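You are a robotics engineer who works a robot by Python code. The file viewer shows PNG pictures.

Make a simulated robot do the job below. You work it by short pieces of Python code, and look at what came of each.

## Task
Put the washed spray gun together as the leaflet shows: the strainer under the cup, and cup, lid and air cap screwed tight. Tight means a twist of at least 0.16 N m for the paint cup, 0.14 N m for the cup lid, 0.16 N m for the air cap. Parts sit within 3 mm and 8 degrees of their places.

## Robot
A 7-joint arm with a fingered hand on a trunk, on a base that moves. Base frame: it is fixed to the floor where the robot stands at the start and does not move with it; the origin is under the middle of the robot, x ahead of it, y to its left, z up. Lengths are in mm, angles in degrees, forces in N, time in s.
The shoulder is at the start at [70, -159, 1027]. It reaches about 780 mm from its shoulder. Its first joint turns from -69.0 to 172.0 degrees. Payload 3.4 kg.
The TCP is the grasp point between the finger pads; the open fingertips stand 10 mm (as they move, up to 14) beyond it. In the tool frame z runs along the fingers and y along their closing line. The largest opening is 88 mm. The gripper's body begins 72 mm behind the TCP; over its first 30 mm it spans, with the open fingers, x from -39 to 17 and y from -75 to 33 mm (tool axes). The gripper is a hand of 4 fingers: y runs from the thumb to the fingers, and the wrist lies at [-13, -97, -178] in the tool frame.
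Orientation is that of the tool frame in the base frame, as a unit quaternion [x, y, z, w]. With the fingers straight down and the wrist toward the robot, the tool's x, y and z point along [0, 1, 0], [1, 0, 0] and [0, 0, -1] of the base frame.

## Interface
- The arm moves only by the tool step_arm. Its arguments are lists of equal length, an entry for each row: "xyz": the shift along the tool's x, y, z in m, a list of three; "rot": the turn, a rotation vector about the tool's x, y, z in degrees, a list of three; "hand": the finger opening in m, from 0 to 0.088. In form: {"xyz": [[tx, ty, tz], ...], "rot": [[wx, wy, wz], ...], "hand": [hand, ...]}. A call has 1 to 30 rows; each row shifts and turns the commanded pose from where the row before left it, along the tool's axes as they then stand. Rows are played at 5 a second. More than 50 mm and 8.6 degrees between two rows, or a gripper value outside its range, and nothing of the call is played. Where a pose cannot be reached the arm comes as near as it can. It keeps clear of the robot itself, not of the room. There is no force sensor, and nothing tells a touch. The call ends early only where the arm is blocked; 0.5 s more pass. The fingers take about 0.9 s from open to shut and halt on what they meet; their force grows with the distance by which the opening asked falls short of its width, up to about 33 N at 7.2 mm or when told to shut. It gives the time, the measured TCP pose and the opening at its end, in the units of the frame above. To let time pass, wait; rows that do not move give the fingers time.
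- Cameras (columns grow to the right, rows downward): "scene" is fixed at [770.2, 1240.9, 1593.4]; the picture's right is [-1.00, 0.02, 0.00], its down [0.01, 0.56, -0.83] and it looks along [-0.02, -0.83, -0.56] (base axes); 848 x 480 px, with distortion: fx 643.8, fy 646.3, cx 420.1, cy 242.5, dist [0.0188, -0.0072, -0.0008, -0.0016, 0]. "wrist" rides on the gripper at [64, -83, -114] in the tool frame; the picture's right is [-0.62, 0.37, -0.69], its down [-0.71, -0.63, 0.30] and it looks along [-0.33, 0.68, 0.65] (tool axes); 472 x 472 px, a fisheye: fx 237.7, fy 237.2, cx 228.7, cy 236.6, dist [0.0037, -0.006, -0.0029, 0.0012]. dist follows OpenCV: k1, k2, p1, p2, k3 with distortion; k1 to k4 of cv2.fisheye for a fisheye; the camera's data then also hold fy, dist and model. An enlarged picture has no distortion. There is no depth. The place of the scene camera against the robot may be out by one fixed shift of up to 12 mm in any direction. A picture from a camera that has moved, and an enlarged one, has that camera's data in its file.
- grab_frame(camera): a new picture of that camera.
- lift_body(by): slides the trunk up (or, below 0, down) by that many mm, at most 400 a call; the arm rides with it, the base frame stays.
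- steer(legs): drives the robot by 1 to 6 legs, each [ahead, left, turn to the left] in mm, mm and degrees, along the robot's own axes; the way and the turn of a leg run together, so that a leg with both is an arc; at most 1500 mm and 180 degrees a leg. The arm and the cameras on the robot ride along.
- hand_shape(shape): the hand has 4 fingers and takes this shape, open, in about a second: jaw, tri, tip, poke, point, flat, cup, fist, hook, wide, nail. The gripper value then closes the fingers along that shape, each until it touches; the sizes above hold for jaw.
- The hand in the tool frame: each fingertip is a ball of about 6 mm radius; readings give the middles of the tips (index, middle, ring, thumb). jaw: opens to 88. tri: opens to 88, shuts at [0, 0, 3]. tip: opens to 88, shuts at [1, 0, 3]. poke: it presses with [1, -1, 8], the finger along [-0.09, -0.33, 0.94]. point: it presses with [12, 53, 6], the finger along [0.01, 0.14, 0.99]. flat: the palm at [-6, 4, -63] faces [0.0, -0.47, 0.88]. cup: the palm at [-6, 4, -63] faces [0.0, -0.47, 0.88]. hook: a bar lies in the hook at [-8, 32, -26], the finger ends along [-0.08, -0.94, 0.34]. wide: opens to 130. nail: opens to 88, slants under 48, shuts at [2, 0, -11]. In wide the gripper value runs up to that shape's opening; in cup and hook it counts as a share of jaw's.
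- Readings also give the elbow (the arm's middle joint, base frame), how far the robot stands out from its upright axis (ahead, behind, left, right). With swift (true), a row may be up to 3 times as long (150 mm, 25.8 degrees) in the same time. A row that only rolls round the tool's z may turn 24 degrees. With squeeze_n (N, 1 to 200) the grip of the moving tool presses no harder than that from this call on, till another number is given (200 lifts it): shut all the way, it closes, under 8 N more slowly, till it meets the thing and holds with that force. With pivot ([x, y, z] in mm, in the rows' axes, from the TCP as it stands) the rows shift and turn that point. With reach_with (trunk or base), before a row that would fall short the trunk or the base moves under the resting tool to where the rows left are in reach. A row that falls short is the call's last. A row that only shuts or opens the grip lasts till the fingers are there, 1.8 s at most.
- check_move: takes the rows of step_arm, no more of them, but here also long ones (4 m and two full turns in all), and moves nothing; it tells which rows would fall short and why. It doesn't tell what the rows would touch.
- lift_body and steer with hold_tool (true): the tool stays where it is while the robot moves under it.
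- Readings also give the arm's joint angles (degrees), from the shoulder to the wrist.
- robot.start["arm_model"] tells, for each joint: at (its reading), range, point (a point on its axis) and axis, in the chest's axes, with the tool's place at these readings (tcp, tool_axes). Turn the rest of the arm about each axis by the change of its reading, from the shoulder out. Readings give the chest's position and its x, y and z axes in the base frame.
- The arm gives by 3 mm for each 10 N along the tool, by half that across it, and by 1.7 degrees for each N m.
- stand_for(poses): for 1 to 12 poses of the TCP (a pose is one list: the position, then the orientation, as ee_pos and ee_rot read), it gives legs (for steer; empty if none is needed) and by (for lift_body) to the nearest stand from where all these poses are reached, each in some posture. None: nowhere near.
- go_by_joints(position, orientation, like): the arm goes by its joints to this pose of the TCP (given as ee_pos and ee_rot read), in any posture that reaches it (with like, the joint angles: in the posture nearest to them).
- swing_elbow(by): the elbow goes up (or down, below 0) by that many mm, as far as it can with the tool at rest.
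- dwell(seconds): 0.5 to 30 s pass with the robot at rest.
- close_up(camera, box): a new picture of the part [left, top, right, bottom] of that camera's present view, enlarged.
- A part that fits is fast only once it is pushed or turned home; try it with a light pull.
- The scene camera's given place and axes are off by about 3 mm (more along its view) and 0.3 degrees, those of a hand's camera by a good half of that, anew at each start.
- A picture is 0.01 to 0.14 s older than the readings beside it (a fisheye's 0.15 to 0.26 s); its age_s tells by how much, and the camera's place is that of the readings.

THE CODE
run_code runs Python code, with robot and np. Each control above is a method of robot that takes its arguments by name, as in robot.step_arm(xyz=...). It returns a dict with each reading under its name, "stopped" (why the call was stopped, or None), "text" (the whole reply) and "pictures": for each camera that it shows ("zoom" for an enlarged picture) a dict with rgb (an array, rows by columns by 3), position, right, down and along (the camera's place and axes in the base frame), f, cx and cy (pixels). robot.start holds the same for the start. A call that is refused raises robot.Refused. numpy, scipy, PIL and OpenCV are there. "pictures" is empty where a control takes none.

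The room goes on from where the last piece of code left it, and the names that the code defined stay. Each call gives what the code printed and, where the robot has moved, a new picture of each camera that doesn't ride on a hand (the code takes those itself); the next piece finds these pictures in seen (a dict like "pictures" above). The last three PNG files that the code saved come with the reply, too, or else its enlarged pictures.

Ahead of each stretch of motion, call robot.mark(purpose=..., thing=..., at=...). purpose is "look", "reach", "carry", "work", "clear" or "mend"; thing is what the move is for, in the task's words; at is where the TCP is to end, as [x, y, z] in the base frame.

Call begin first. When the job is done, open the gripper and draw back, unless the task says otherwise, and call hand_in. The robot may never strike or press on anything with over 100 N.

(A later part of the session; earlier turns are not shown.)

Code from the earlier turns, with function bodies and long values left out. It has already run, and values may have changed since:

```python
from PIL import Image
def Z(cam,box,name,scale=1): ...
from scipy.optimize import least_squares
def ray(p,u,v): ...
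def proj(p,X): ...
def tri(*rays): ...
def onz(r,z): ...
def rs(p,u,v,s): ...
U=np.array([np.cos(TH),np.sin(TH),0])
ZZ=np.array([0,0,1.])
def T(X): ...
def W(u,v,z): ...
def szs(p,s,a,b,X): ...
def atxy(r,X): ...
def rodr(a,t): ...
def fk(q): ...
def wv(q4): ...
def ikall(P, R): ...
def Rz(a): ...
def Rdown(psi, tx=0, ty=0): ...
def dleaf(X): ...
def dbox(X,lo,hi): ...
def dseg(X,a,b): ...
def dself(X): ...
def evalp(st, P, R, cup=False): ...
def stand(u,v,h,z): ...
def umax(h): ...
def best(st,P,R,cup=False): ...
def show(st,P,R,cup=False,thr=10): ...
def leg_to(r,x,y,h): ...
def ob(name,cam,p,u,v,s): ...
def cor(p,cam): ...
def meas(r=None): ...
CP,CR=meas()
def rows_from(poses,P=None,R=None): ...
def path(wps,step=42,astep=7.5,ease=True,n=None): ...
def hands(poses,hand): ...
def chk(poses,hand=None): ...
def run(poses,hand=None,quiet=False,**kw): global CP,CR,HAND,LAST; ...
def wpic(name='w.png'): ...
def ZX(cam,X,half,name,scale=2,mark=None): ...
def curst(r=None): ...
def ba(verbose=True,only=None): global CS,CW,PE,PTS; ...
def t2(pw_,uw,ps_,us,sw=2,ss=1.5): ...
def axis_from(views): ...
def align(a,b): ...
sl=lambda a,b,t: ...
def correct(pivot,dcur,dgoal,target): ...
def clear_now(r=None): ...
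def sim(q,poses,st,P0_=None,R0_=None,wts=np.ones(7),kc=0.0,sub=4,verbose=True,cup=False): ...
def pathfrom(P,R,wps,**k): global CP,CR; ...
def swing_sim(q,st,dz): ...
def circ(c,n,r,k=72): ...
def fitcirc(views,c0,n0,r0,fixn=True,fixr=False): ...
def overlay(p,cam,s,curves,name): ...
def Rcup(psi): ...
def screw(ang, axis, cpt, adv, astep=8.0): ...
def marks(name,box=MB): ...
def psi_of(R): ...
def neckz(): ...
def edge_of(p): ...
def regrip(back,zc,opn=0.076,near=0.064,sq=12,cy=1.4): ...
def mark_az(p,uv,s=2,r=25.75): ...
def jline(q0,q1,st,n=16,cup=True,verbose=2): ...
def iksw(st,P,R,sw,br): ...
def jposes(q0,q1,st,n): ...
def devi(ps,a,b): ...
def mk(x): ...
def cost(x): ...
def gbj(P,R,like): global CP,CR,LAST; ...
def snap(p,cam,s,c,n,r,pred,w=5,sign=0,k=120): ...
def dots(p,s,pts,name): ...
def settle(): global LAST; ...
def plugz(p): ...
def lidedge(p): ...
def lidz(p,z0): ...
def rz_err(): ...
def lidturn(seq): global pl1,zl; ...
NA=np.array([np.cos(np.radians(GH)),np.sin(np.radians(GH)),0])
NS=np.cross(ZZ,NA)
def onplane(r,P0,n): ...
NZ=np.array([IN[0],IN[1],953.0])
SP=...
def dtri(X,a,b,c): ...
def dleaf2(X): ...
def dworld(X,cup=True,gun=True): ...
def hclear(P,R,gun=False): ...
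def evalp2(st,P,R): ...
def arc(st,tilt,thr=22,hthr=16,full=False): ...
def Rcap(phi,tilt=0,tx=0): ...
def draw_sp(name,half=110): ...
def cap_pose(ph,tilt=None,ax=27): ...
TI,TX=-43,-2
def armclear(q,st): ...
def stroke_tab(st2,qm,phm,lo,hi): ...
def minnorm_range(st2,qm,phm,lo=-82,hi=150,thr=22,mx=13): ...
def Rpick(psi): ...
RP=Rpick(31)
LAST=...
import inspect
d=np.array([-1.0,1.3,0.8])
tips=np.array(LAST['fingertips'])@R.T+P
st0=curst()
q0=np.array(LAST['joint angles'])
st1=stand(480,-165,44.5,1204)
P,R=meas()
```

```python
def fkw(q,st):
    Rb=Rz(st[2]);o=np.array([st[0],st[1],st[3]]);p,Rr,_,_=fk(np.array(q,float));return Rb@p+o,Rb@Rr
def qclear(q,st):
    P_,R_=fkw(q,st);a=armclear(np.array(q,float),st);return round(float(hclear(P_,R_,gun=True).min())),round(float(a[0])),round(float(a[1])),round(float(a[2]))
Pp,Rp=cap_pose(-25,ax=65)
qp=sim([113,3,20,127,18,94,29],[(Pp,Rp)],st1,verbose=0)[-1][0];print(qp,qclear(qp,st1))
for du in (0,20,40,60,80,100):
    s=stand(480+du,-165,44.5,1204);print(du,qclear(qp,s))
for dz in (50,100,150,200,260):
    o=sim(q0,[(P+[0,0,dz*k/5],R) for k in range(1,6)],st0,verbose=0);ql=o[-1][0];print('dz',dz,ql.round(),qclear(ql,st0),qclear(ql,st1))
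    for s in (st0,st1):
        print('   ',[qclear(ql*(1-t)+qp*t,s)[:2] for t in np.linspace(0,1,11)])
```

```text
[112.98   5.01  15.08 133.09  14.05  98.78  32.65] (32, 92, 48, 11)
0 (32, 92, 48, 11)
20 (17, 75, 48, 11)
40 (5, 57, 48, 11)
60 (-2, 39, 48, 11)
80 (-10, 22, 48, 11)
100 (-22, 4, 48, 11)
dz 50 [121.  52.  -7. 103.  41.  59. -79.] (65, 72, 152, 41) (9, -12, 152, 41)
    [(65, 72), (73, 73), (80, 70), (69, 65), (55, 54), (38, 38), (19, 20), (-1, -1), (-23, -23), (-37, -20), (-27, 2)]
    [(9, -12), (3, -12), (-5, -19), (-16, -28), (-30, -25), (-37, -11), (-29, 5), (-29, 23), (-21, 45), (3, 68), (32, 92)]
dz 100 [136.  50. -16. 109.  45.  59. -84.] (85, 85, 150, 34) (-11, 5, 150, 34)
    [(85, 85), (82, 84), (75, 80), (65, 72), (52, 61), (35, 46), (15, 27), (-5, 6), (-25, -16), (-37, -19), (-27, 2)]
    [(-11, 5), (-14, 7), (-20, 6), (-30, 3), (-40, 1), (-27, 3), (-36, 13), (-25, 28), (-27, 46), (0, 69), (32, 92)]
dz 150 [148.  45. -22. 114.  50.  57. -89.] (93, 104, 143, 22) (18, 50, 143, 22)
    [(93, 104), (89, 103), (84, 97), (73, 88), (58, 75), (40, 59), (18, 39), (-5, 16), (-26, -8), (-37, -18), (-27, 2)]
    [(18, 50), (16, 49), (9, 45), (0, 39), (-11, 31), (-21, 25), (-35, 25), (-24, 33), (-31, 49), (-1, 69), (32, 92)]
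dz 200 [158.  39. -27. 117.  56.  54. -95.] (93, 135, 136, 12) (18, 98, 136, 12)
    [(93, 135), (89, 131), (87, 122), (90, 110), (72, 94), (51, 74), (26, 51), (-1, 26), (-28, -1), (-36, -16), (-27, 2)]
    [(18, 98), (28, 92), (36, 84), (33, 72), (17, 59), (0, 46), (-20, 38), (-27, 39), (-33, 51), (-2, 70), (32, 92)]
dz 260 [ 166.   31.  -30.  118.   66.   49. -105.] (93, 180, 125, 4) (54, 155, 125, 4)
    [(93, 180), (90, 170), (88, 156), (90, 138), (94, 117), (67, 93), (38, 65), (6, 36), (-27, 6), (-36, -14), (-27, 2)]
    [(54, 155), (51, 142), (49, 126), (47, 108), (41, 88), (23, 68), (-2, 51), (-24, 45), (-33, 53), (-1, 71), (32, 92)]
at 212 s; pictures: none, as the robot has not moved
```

```python
from scipy.optimize import minimize
def qc(q,st):
    P_,R_=fkw(q,st);a=armclear(np.array(q,float),st);return float(hclear(P_,R_,gun=True).min()),float(a[0]),float(a[1]),float(a[2])
ql=sim(q0,[(P+[0,0,50*k/5],R) for k in range(1,6)],st0,verbose=0)[-1][0]
def stmix(t): return tuple(np.array(st0)*(1-t)+np.array(st1)*t)
def legs_(qv,n=10):
    return [(ql*(1-t)+qv*t,st0) for t in np.linspace(0,1,n+1)[1:]]+[(qv,stmix(t)) for t in (.33,.66,1)]+[(qv*(1-t)+qp*t,st1) for t in np.linspace(0,1,n+1)[1:-1]]
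def cost(qv):
    L=legs_(qv);c=np.array([qc(q,s) for q,s in L]);pp=np.array([fkw(ql,st0)[0]]+[fkw(q,s)[0] for q,s in L]+[Pp])
    return np.linalg.norm(qv-ql)+np.linalg.norm(qp-qv)+0.2*np.linalg.norm(np.diff(pp,axis=0),axis=1).sum()+0.3*(np.clip(40-c[:,0],0,None)**2).sum()+0.3*(np.clip(45-c[:,1],0,None)**2).sum()+0.3*(np.clip(35-c[:,2],0,None)**2).sum()+(np.clip(8-c[:,3],0,None)**2).sum()
best=[]
for x0 in ([135,30,10,120,20,80,0],[145,20,20,110,20,90,20],[130,10,30,110,10,90,20]):
    s=minimize(cost,np.array(x0,float),method='BFGS',options={'eps':0.05,'maxiter':60});best.append((s.fun,s.x));print(s.fun,s.x.round())
qv=min(best,key=lambda a:a[0])[1]
for q,s in legs_(qv): print(q.round(),T(fkw(q,s)[0]).round(),fkw(q,s)[1][:,2].round(2),np.round(qc(q,s)))
```

```text
342.27574353698463 [133.  26.  32. 136.  38. 106.   0.]
318.6013220013223 [127.  36.  42. 136.  42. 100.  -4.]
315.7742976066258 [123.  42.  45. 136.  40.  97.  -9.]
[122.  51.  -2. 106.  41.  63. -72.] [1187. -255.  861.] [ 0.35 -0.49 -0.8 ] [ 68.  74. 150.  38.]
[122.  50.   3. 110.  41.  67. -65.] [1179. -209.  871.] [ 0.34 -0.38 -0.86] [ 76.  74. 147.  34.]
[122.  49.   9. 113.  41.  70. -58.] [1169. -164.  885.] [ 0.34 -0.27 -0.9 ] [ 73.  74. 144.  31.]
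[122.  48.  14. 116.  41.  74. -51.] [1156. -122.  902.] [ 0.33 -0.14 -0.93] [ 63.  69. 140.  28.]
[122.  47.  19. 119.  41.  78. -44.] [1141.  -83.  922.] [ 0.32 -0.02 -0.95] [ 52.  65. 137.  25.]
[123.  46.  24. 123.  40.  82. -37.] [1124.  -47.  944.] [ 0.3   0.11 -0.95] [ 43.  63. 134.  21.]
[123.  45.  29. 126.  40.  85. -30.] [1106.  -15.  969.] [ 0.28  0.25 -0.93] [ 39.  65. 131.  18.]
[123.  44.  34. 129.  40.  89. -23.] [1085.   13.  996.] [ 0.26  0.38 -0.89] [ 43.  72. 128.  15.]
[123.  43.  40. 132.  40.  93. -16.] [1063.   37. 1025.] [ 0.23  0.5  -0.83] [ 42.  83. 123.  12.]
[123.  42.  45. 136.  40.  97.  -9.] [1040.   56. 1054.] [ 0.19  0.62 -0.76] [ 45.  98. 106.   8.]
[123.  42.  45. 136.  40.  97.  -9.] [1005.   58. 1054.] [ 0.19  0.62 -0.76] [ 39. 103. 106.   8.]
[123.  42.  45. 136.  40.  97.  -9.] [ 971.   60. 1055.] [ 0.19  0.62 -0.76] [ 45. 116. 106.   8.]
[123.  42.  45. 136.  40.  97.  -9.] [ 936.   62. 1055.] [ 0.19  0.62 -0.76] [ 44. 137. 106.   8.]
[122.  38.  42. 136.  37.  97.  -4.] [ 932.   65. 1043.] [ 0.2   0.63 -0.75] [ 40. 128. 102.   8.]
[121.  34.  39. 135.  35.  97.  -0.] [ 928.   69. 1031.] [ 0.2   0.65 -0.73] [ 39. 121.  98.   9.]
[120.  31.  36. 135.  32.  97.   4.] [ 923.   72. 1020.] [ 0.2   0.67 -0.71] [ 40. 116.  92.   9.]
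[119.  27.  33. 135.  30.  97.   8.] [ 919.   74. 1009.] [ 0.19  0.7  -0.69] [ 39. 112.  86.   9.]
[118.  23.  30. 134.  27.  98.  12.] [913.  77. 999.] [ 0.17  0.72 -0.68] [ 39. 109.  81.  10.]
[117.  20.  27. 134.  24.  98.  16.] [908.  79. 989.] [ 0.15  0.74 -0.66] [ 40. 105.  76.  10.]
[116.  16.  24. 134.  22.  98.  20.] [902.  81. 980.] [ 0.12  0.76 -0.64] [ 40. 102.  69.  10.]
[115.  12.  21. 134.  19.  98.  24.] [895.  82. 971.] [ 0.08  0.77 -0.63] [38. 99. 62. 10.]
[114.   9.  18. 133.  17.  99.  29.] [888.  84. 963.] [ 0.03  0.79 -0.62] [35. 96. 55. 11.]
at 212 s; pictures: none, as the robot has not moved
```

```python
Pv,Rv=fkw(qv,st0)
jp=jposes(ql,qv,st0,10)
wps=[(CP+[0,0,30],CR),(jp[1][0]+[0,0,0],jp[1][1]),jp[4],jp[7],jp[9]]
poses=path(wps)
o=sim(q0,poses,st0,verbose=0)
for a,(p_,r_) in zip(o,poses): print(a[0].round(),T(p_).round(),np.round(qc(a[0],st0)),round(a[4],1))
qe=o[-1][0]
print([np.round(qc(qe,stmix(t))) for t in (.25,.5,.75,1)])
jp2=jposes(qv,qp,st1,8)
o2=sim(qe,jp2,st1,verbose=0)
for a,(p_,r_) in zip(o2,jp2): print(a[0].round(),T(p_).round(),np.round(qc(a[0],st1)),round(a[4],1))
```

```text
[113.  52.  -2.  99.  40.  58. -77.] [1196. -303.  830.] [ 40.  66. 151.  45.] 0.0
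[122.  52.  -4. 104.  41.  61. -76.] [1192. -279.  859.] [ 68.  74. 152.  40.] 0.0
[123.  51.  -0. 108.  41.  65. -71.] [1185. -240.  867.] [ 74.  74. 150.  36.] 0.0
[121.  51.   5. 110.  41.  68. -64.] [1178. -200.  873.] [ 77.  74. 147.  34.] 0.0
[121.  49.  10. 112.  40.  71. -58.] [1169. -162.  882.] [ 74.  73. 144.  32.] 0.0
[121.  49.  14. 115.  40.  74. -52.] [1158. -126.  897.] [ 64.  69. 142.  29.] 0.0
[122.  48.  18. 118.  40.  77. -46.] [1145.  -92.  916.] [ 55.  65. 139.  26.] 0.0
[122.  47.  23. 122.  40.  81. -40.] [1131.  -61.  936.] [ 46.  64. 136.  22.] 0.0
[123.  46.  27. 124.  40.  84. -34.] [1115.  -31.  957.] [ 41.  64. 133.  20.] 0.0
[123.  44.  31. 127.  40.  87. -27.] [1098.   -5.  979.] [ 40.  67. 130.  17.] 0.0
[123.  43.  35. 130.  40.  90. -21.] [1081.   18. 1002.] [ 46.  74. 127.  14.] 0.0
[124.  42.  39. 133.  40.  92. -15.] [1062.   37. 1026.] [ 43.  84. 122.  11.] 0.0
[124.  41.  42. 135.  40.  95. -10.] [1047.   50. 1045.] [ 43.  93. 111.   9.] 0.0
[124.  41.  44. 136.  40.  96.  -8.] [1040.   56. 1054.] [ 45.  98. 106.   8.] 0.0
[array([ 39., 101., 106.,   8.]), array([ 40., 110., 106.,   8.]), array([ 48., 122., 106.,   8.]), array([ 44., 137., 106.,   8.])]
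[121.  38.  42. 135.  36.  98.  -4.] [ 931.   66. 1040.] [ 39. 126. 101.   9.] 0.0
[118.  35.  40. 135.  31.  99.  -1.] [ 926.   70. 1025.] [ 39. 117.  95.   9.] 0.0
[115.  33.  38. 135.  26. 100.   1.] [ 920.   74. 1011.] [ 39. 109.  88.   9.] 0.0
[112.  31.  36. 134.  21. 101.   4.] [913.  77. 999.] [ 39. 101.  81.  10.] 0.0
[110.  29.  34. 134.  16. 102.   6.] [906.  79. 986.] [40. 95. 77. 10.] 0.0
[108.  28.  31. 134.  11. 102.   8.] [898.  81. 975.] [40. 90. 75. 10.] 0.0
[106.  27.  28. 133.   5. 102.  10.] [890.  83. 965.] [36. 86. 75. 11.] 0.0
[105.  26.  26. 133.  -0. 101.  11.] [880.  85. 955.] [32. 82. 77. 11.] 0.0
at 212 s; pictures: none, as the robot has not moved
```

```python
robot.mark(purpose="carry",thing="air cap",at=[float(x) for x in Pv.round()])
poses=[(CP+[0,0,9],CR)]+poses
ok=run(poses,hand=0.0)
P,R=settle();print(LAST['fingertips'],LAST['gripper_width'],T(P))
pw1=ZX('wrist',P+R[:,2]*0,60,'a.png',2)
ps1=ZX('scene',P,40,'b.png',1)
```

```text
t 216.1 pos [ 921.1  483.4 1051.2] err [-1.03 -0.35 -2.87] rot err [ 0.09  0.23 -0.19] w 30.8 q [123.5, 41.2, 44.1, 135.9, 39.8, 96.4, -7.7] elbow [999.9, 219.7, 1309.4] chest z 1204.1  {"joints allow a turn about the tool's z of": [230.0, -260.0]}
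[[0.0, 19.9, 3.4], [-6.7, -2.2, -50.6], [-20.2, -3.7, -54.6], [1.2, -20.9, 1.5]] 30.8 [1038.91   56.01 1051.  ]
at 217 s; pictures: scene, a.png, b.png
```

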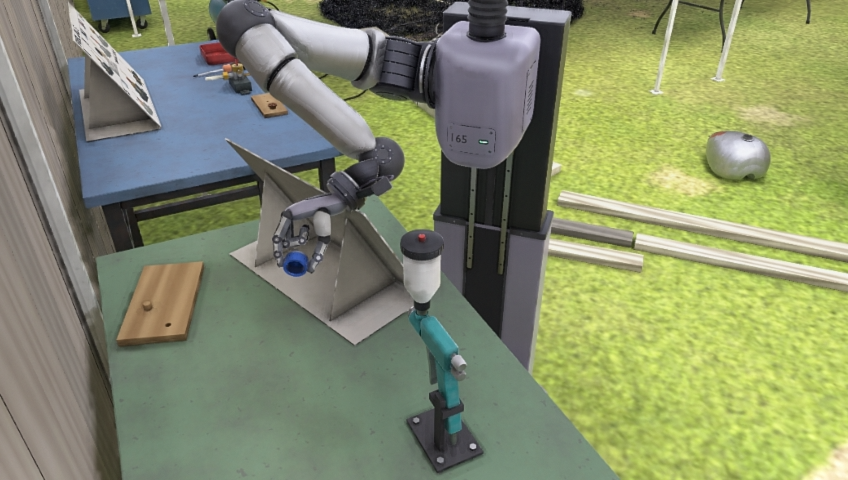

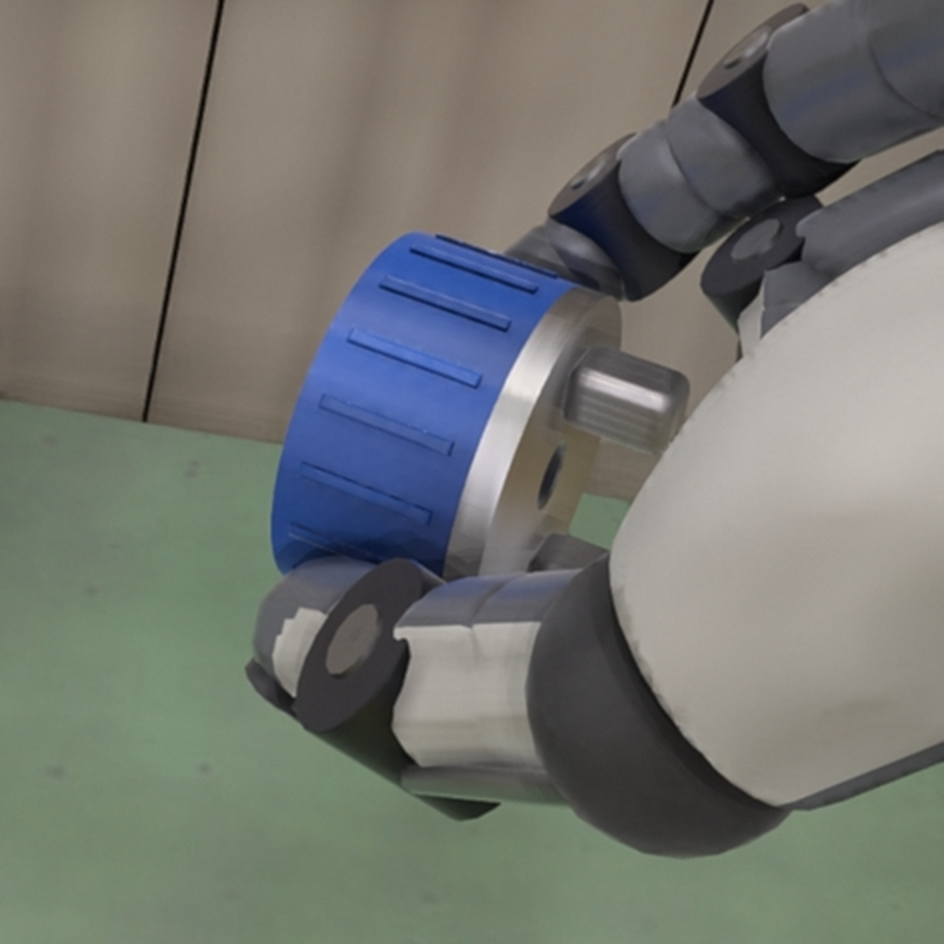

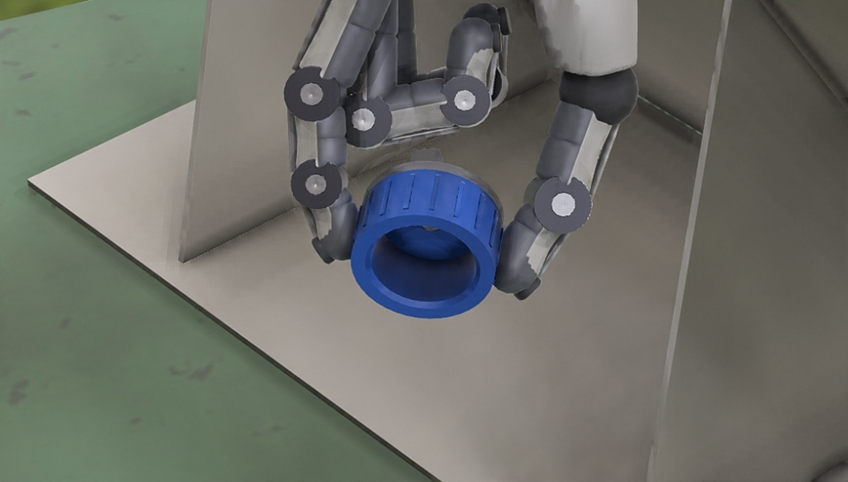

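```python
Pg,Rg=meas()
a0=Rg@(RP.T@np.array([0,0,-1.]))   # direction toward the open end
print(a0)
ps1=ZX('scene',Pg,22,'b.png',2)
print(ps1['rgb'].shape,pw1['rgb'].shape)
c0=Pg+Rg@(RP.T@(np.array([1210.6,221.8,795.4])-np.array([1210.7,221.8,805.])))
overlay(pw1,'w',2,[circ(c0,a0,17),circ(c0-a0*16,a0,17),circ(c0-a0*19,a0,15)],'a.png')
overlay(ps1,'s',2,[circ(c0,a0,17),circ(c0-a0*16,a0,17)],'c.png')
```

```text
[ 0.01  0.99 -0.16]
(482, 848, 3) (472, 472, 3)
at 217 s; pictures: b.png, a.png, c.png
```

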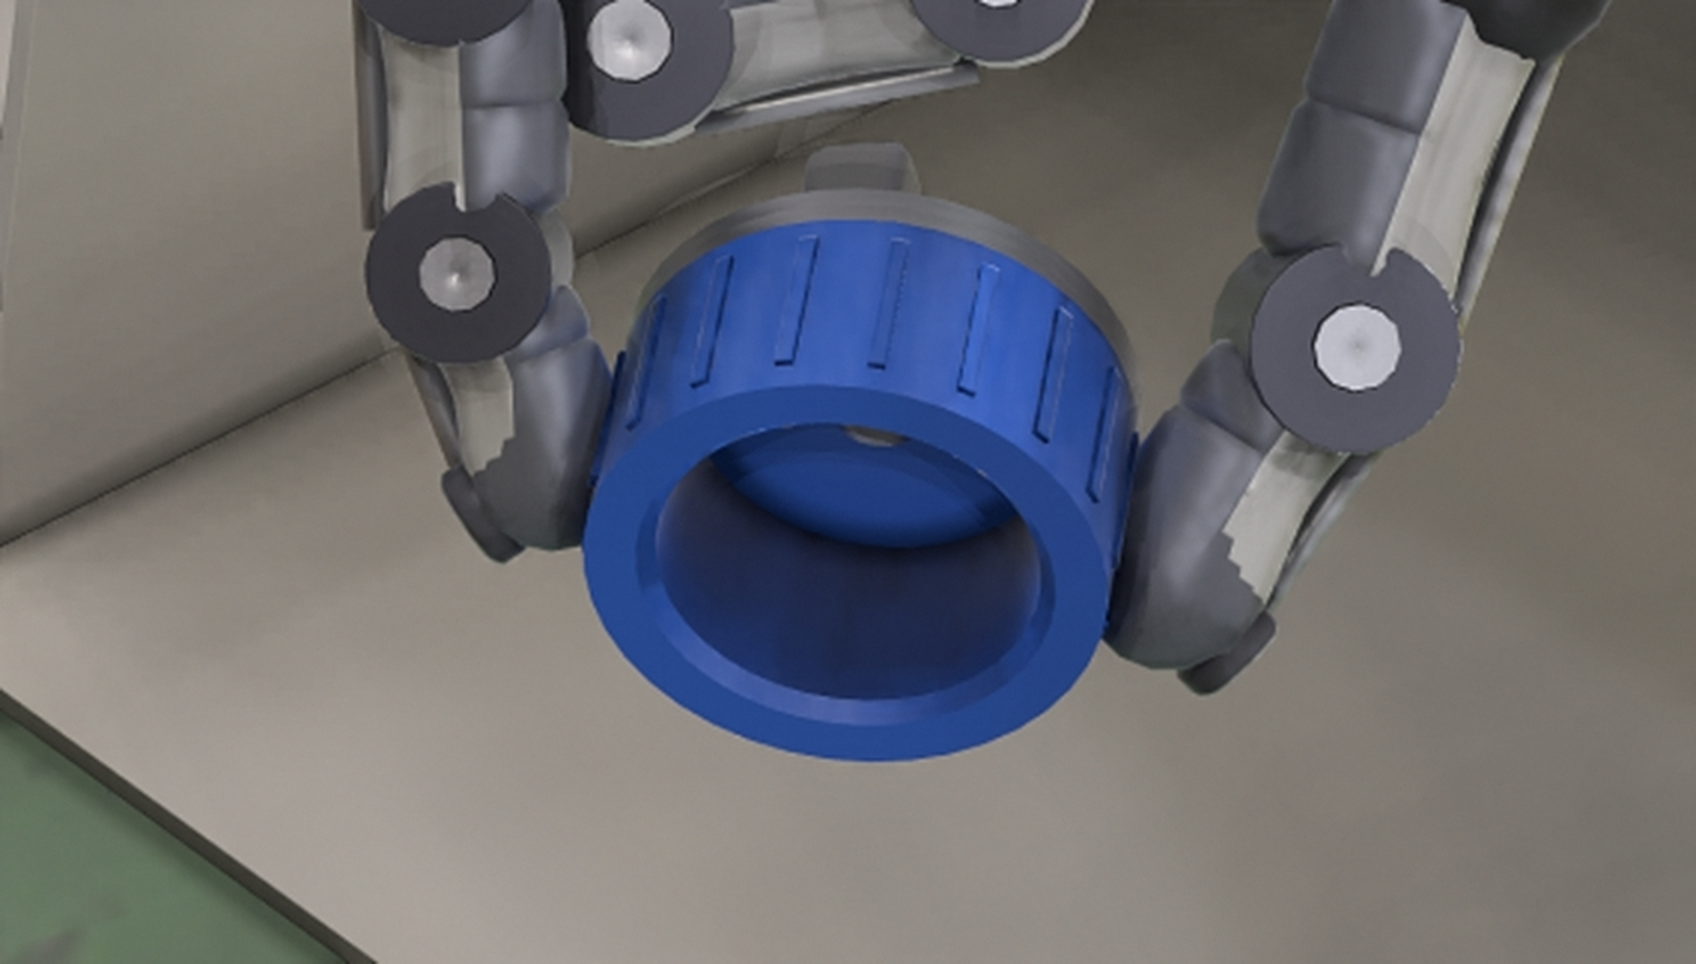

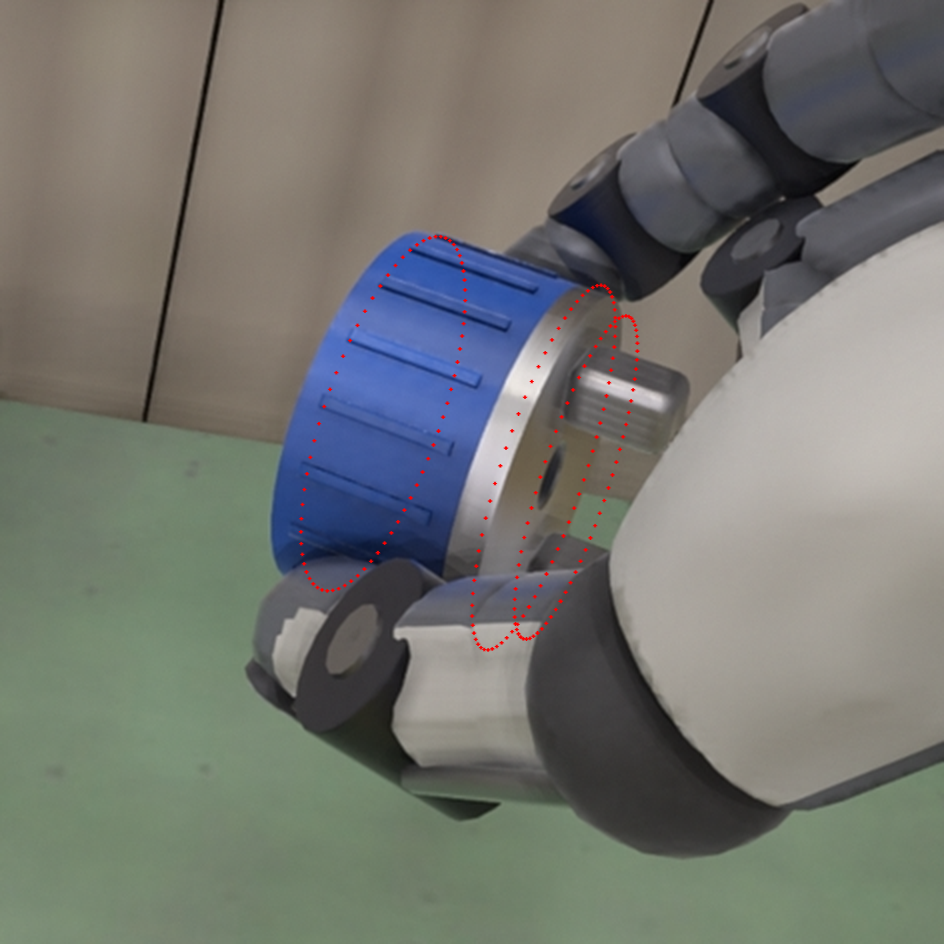

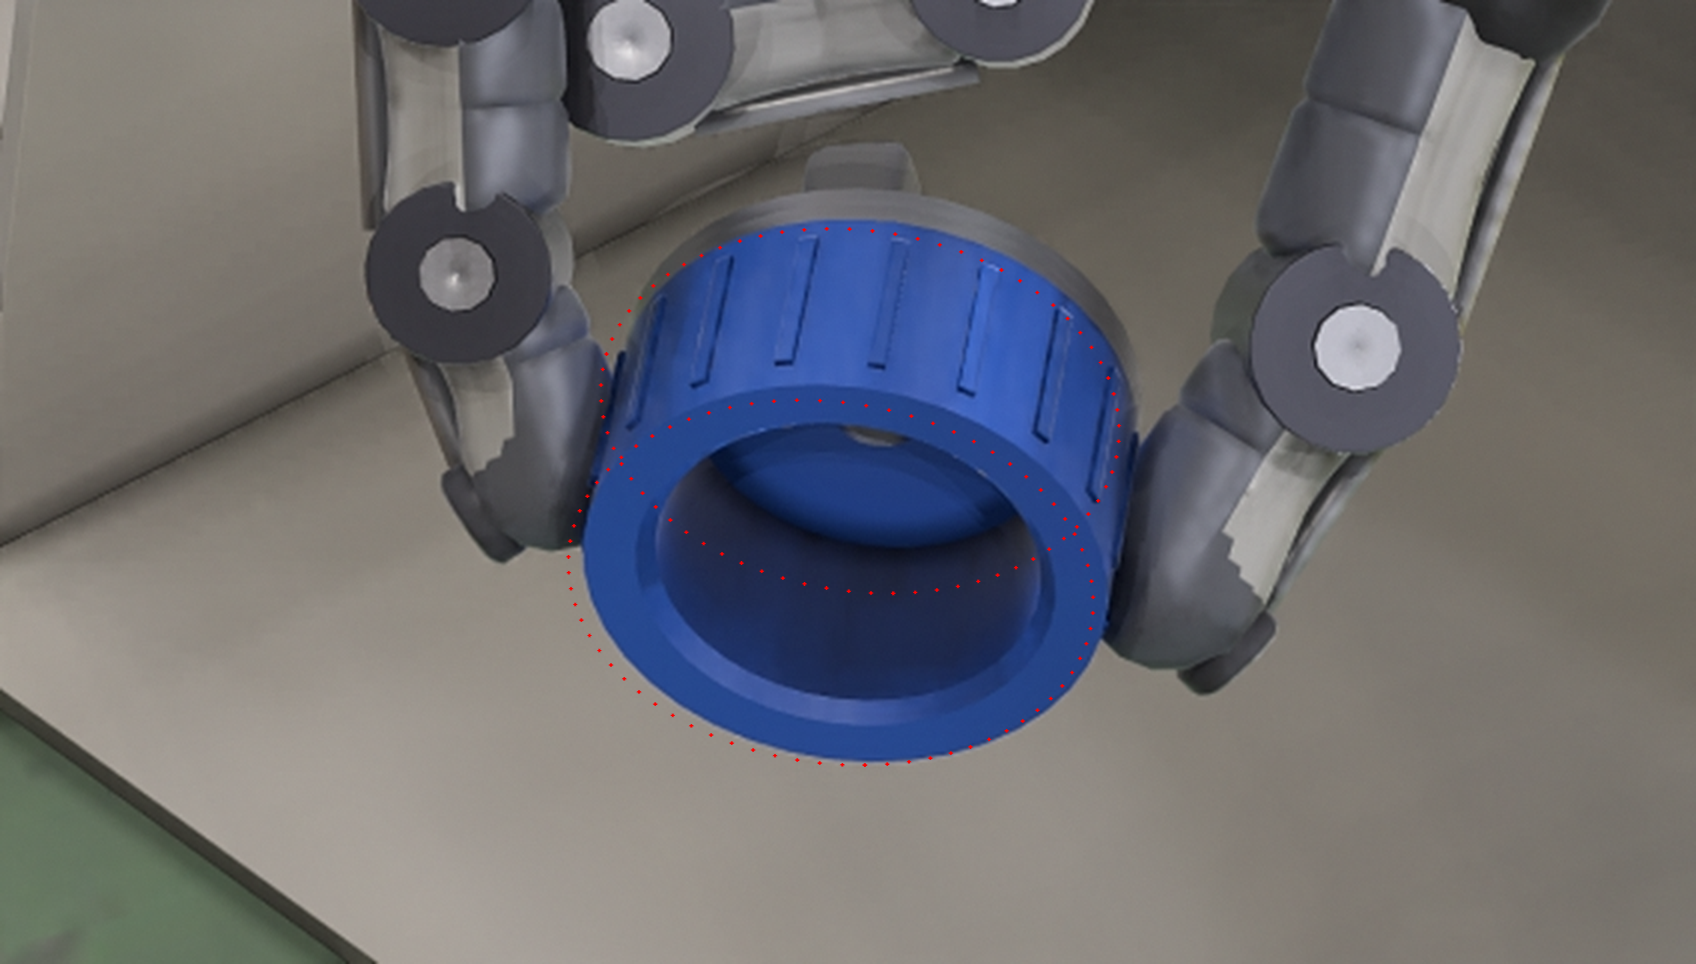

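```python
def circres(rays,c,n,r_):
    out=[]
    for o,d in rays:
        # distance from ray to circle (approx, via dense sampling + local refine)
        C=circ(c,n,r_,360)[:-1];v=C-o;perp=v-(v@d)[:,None]*d;k=np.argmin((perp**2).sum(1))
        tg=C[(k+1)%360]-C[k-1];m=np.cross(tg,d);m/=np.linalg.norm(m);out.append(m@(C[k]-o))
    return np.array(out)
def rays(p,cam,s,pts): cc=cor(p,cam);return [rs(cc,u,v,s) for u,v in pts]
def fitcap(obs,c0,n0,r0=17.,h0=16.,fix=True,soff=.3):
    # obs: list of (rays, which 0/1, cam)
    a=np.cross(n0,ZZ);a/=np.linalg.norm(a);b=np.cross(n0,a)
    def un(x):
        n=n0+x[3]*a+x[4]*b;return x[:3],n/np.linalg.norm(n),x[5],x[6],x[7:10]
    def res(x):
        c,n,r_,h,so=un(x)
        return np.r_[np.concatenate([circres(rr,c-n*h*w+(so if cam=='s' else 0),n,r_)*(1 if cam=='w' else .7) for rr,w,cam in obs]),(r_-r0)*(5 if fix else .05),(h-h0)*(5 if fix else .05),so*soff]
    s=least_squares(res,np.r_[c0,0,0,r0,h0,0,0,0],diff_step=None,x_scale=[1,1,1,.02,.02,1,1,1,1,1]);c,n,r_,h,so=un(s.x)
    print('c',c,'n',n.round(4).tolist(),'r',round(r_,2),'h',round(h,2),'scene off',so,'rms',np.sqrt(np.mean(s.fun[:-5]**2)).round(3));return c,n,r_,h,so
w0=[(400,238),(370,268),(340,311),(318,353),(298,405),(284,452),(274,500),(273,535),(279,565)]
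w1=[(572,291),(545,318),(520,355),(497,402),(476,455),(460,505),(449,550)]
s0=[(584,550),(600,615),(650,682),(720,730),(800,756),(870,761),(950,750),(1030,715),(1090,655),(1112,590),(1095,520),(1050,462),(980,416),(900,390),(830,385),(750,396),(670,430),(610,485)]
s1=[(660,292),(720,247),(790,224),(850,219),(930,230),(1000,258),(1070,307),(1115,365)]
c,n,r_,h,so=fitcap([(rays(pw1,'w',2,w0),0,'w'),(rays(pw1,'w',2,w1),1,'w'),(rays(ps1,'s',2,s0),0,'s'),(rays(ps1,'s',2,s1),1,'s')],c0,a0,fix=False,soff=.1)
def nearpts(pts,tol):
    A=np.array(pts,float)
    def f(u,v):
        p=np.array([u,v]);d=A[1:]-A[:-1];t=np.clip(((p-A[:-1])*d).sum(1)/(d*d).sum(1),0,1);return np.linalg.norm(A[:-1]+t[:,None]*d-p,axis=1).min()<tol
    return f
W0=snap(pw1,'w',2,c,n,r_,nearpts(w0,6),w=3);W1=snap(pw1,'w',2,c-n*h,n,r_,nearpts(w1,6),w=3)
S0=snap(ps1,'s',2,c+so,n,r_,nearpts(s0,10),w=3,k=60);S1=snap(ps1,'s',2,c+so-n*h,n,r_,nearpts(s1,10),w=3,k=60)
print(len(W0),len(W1),len(S0),len(S1))
c,n,r_,h,so=fitcap([(rays(pw1,'w',2,W0),0,'w'),(rays(pw1,'w',2,W1),1,'w'),(rays(ps1,'s',2,S0),0,'s'),(rays(ps1,'s',2,S1),1,'s')],c,n,fix=False,soff=.1)
print('tool frame',Rg.T@(c-Pg),Rg.T@n,'vs',RP.T@[0,0,-1.],np.degrees(np.arccos(n@a0)))
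overlay(pw1,'w',2,[circ(c,n,r_),circ(c-n*h,n,r_)],'a.png')
overlay(ps1,'s',2,[circ(c+so,n,r_),circ(c+so-n*h,n,r_),circ(c+so,n,13.5),circ(c+so-n*1.2,n,12.3)],'c.png')
```

```text
c [ 920.99  495.78 1048.72] n [-0.0149, 0.9937, -0.1108] r 16.75 h 15.92 scene off [-1.25 -1.47  2.64] rms 0.117
44 36 50 20
c [ 920.2   495.01 1049.86] n [0.0204, 0.9916, -0.1278] r 16.99 h 15.94 scene off [-0.26 -0.73  1.42] rms 0.067
tool frame [ 8.66 -0.95  7.83] [0.7  0.02 0.71] vs [0.68 0.   0.73] 1.8395502940246053
at 217 s; pictures: a.png, c.png
```

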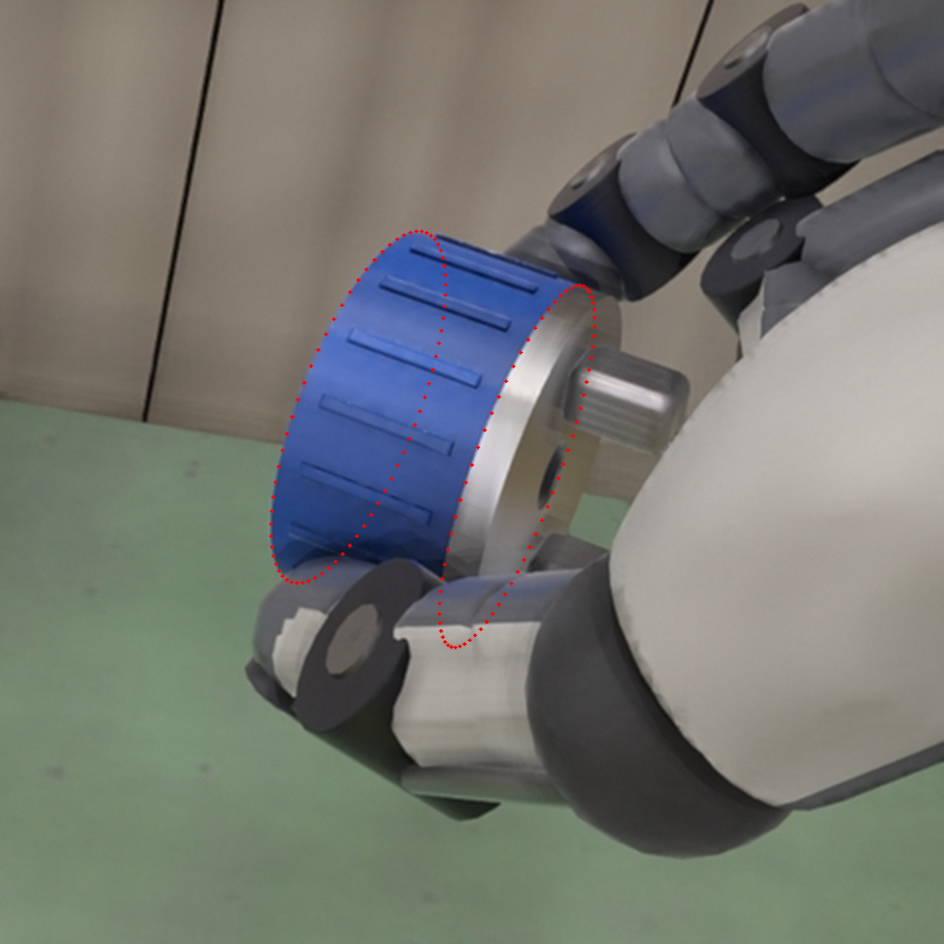

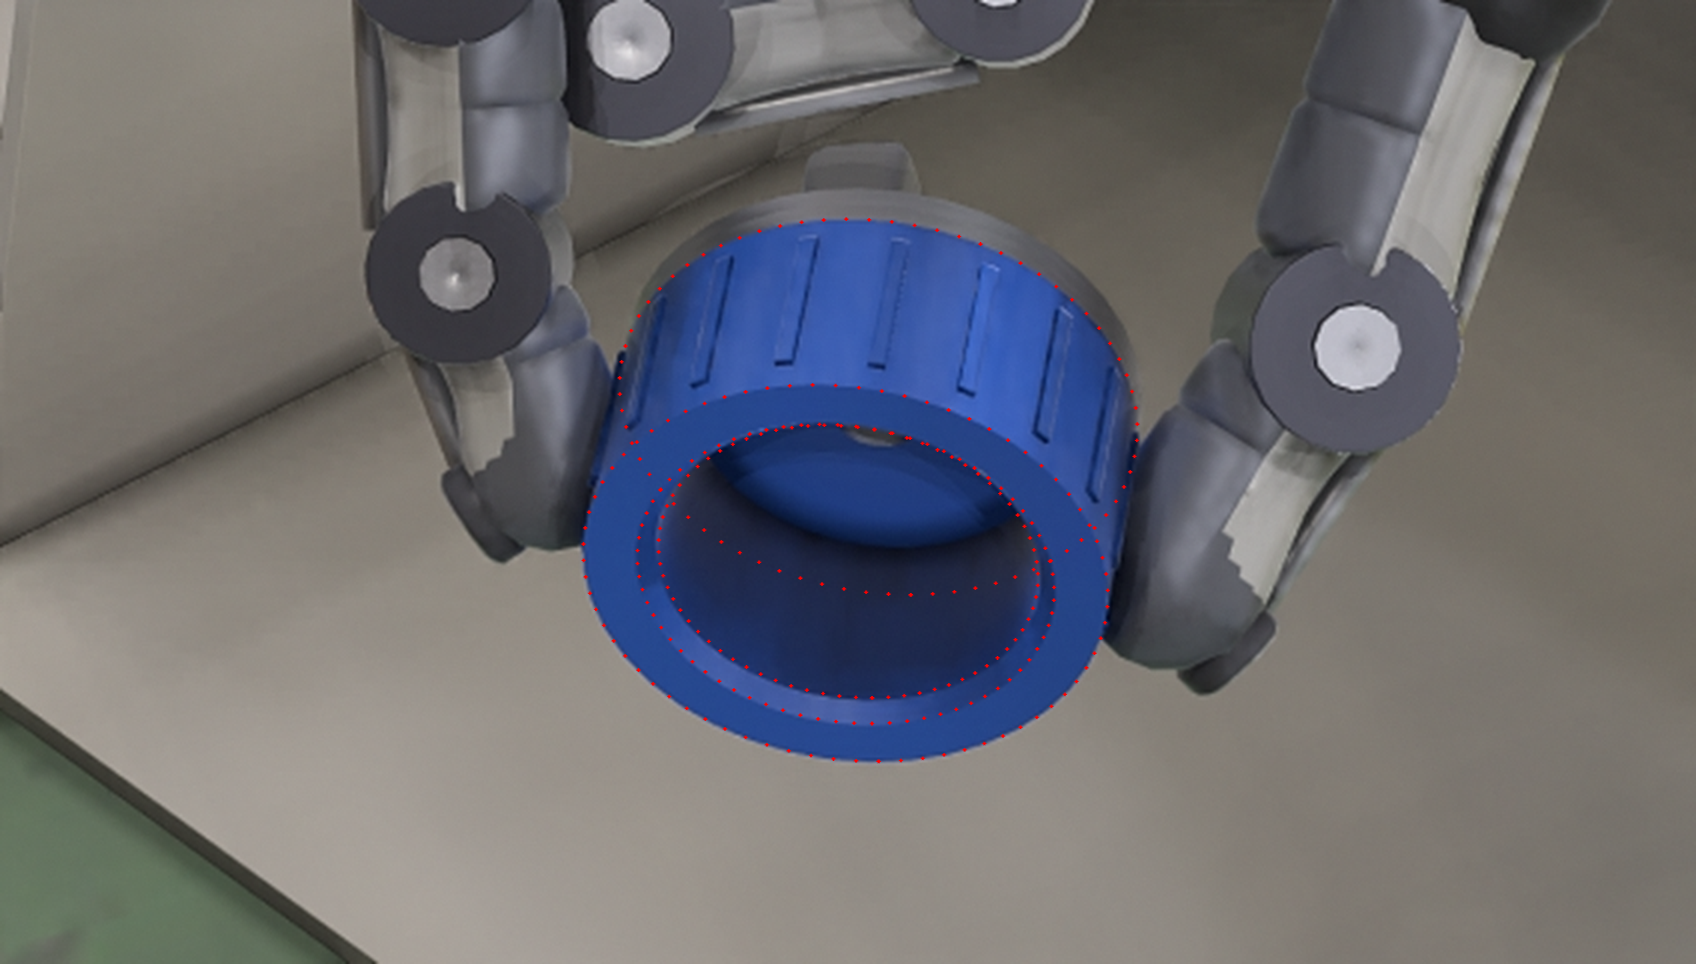

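```python
CT=Rg.T@(c-Pg);NT=Rg.T@n;pw_ref=pw1;print(CT,NT)
lg=leg_to(LAST,st1[0],st1[1],st1[2]);print(lg)
robot.mark(purpose="carry",thing="air cap",at=[float(x) for x in (Pg-U*100).round()])
r=robot.steer(legs=[[lg[0],lg[1],0.0]]);LAST=r;print(r['text'])
P,R=settle();CP,CR=P.copy(),R.copy();print(T(P),curst(),T(np.array([*curst()[:2],0])))
pw2=robot.grab_frame(camera='wrist')['pictures']['wrist'];Image.fromarray(pw2['rgb']).resize((944,944),Image.LANCZOS).save('a.png')
```

```text
[ 8.66 -0.95  7.83] [0.7  0.02 0.71]
[-70.03668088919825, 69.57319655558216, 0.0]
t: 218.2
ee_pos: [830.5, 443.3, 1053.1]
ee_rot: [0.619, 0.706, 0.316, -0.14]
gripper_width: 30.8
shape: tip
fingertips: [[0.0, 19.9, 3.4], [-6.7, -2.2, -50.6], [-20.2, -3.7, -54.6], [1.2, -20.9, 1.5]]
joint angles: [123.5, 41.2, 44.1, 135.9, 39.8, 96.4, -7.7]
elbow: [910.3, 180.7, 1312.8]
trunk travel left (down, up): [-827.0, 13.0]
robot x, y, heading: [508.1, 53.9, 68.9]
stands out: [501.0, 260.0, 251.0, 403.0]
chest position: [508.3, 50.1, 1205.0]
chest axes: [[0.3596, 0.9331, 0.0004], [-0.9331, 0.3596, 0.0002], [0.0, -0.0004, 1.0]]
[ 939.57   57.38 1052.8 ] (510.4, 51.5, np.float64(68.92423228350428), 1203.6) [ 485.51 -165.64    0.  ]
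at 219 s; pictures: scene, a.png
```

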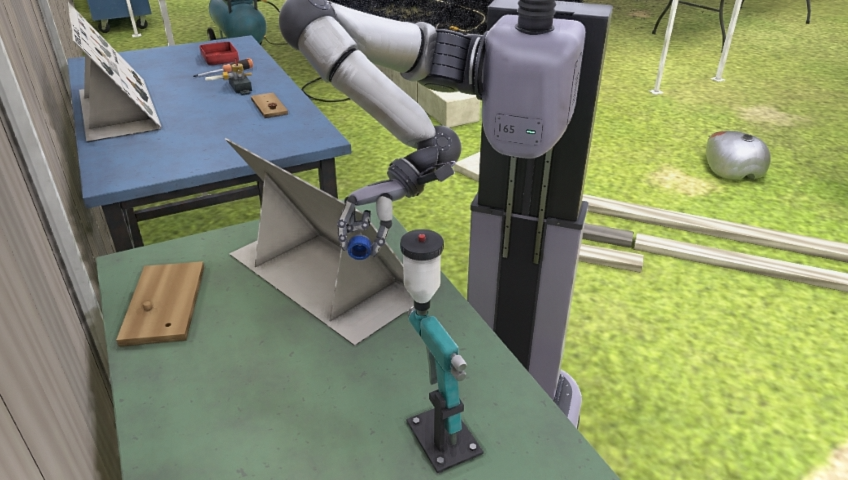

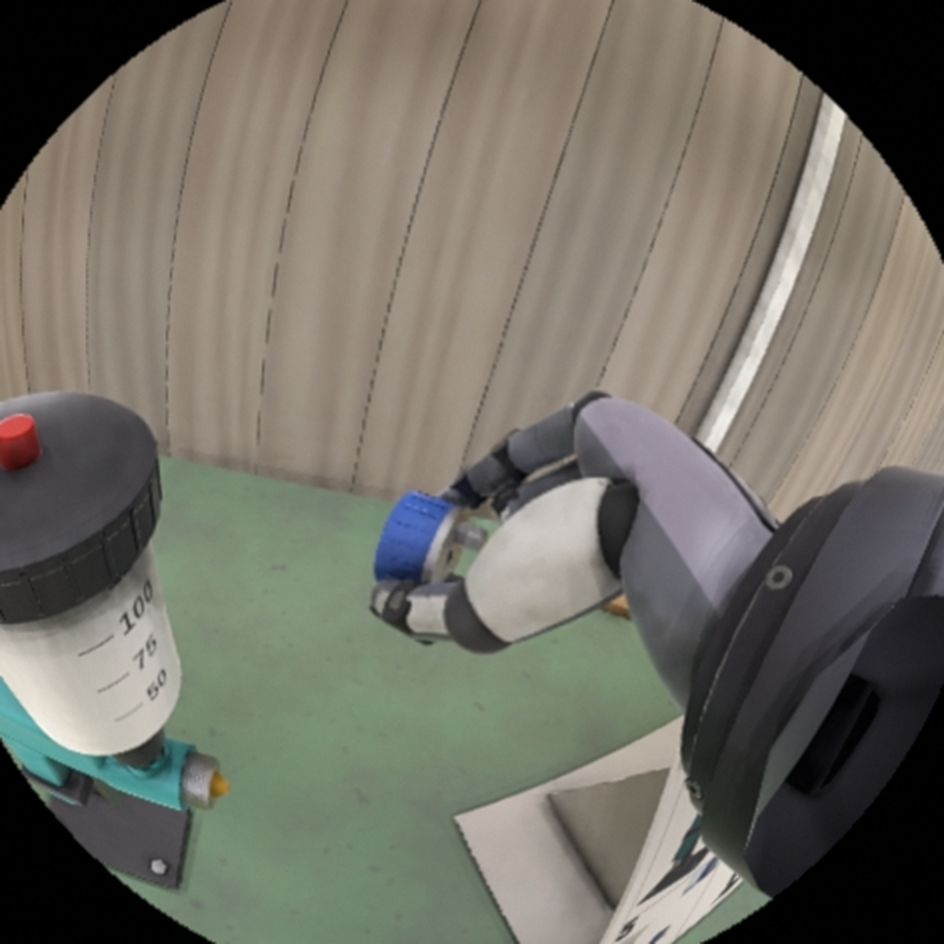

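```python
pn1=ZX('wrist',NZ+NA*22,40,'a.png',2)
psn=ZX('scene',NZ+NA*15,22,'b.png',2)
overlay(pn1,'w',2,[circ(NZ+NA*28,NA,12),circ(NZ+NA*15,NA,14.5),NZ+NA*np.linspace(0,35,8)[:,None]],'c.png')
st1=curst();qe=np.array(LAST['joint angles'])
def capR(ph):
    R_=Rcap(ph,TI,0);return align(R_@NT,-NA)@R_
def capP(ph,ax,nz=None):
    R_=capR(ph);return (NZ if nz is None else nz)+NA*ax-R_@CT,R_
Pp,Rp=capP(-25,50);print(T(Pp))
qp=sim([113,3,20,127,18,94,29],[(Pp,Rp)],st1,verbose=0)[-1][0];print(qp,qc(qp,st1))
for t in np.linspace(0,1,9):
    q=qe*(1-t)+qp*t;P_,R_=fkw(q,st1);print(q.round(),T(P_+R_@CT).round(),np.round(qc(q,st1)))
```

```text
[882.55  90.63 952.86]
[114.5    4.04  15.08 133.02  13.64  95.45  30.32] (30.672037057159955, 88.37588349305557, 44.66800545059506, 10.9776833617872)
[124.  41.  44. 136.  40.  96.  -8.] [ 946.   69. 1050.] [ 49. 130. 106.   8.]
[122.  37.  40. 136.  37.  96.  -3.] [ 940.   75. 1036.] [ 44. 121. 101.   8.]
[121.  32.  37. 135.  33.  96.   2.] [ 934.   81. 1023.] [ 39. 113.  95.   9.]
[120.  27.  33. 135.  30.  96.   7.] [ 927.   86. 1009.] [ 37. 108.  88.   9.]
[119.  23.  30. 134.  27.  96.  11.] [919.  90. 997.] [ 39. 104.  82.  10.]
[118.  18.  26. 134.  23.  96.  16.] [910.  94. 985.] [ 40. 100.  73.  10.]
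[117.  13.  22. 134.  20.  96.  21.] [901.  97. 974.] [37. 96. 63. 10.]
[116.   9.  19. 133.  17.  96.  26.] [892. 100. 963.] [34. 92. 54. 11.]
[114.   4.  15. 133.  14.  95.  30.] [881. 102. 953.] [31. 88. 45. 11.]
at 219 s; pictures: a.png, b.png, c.png
```

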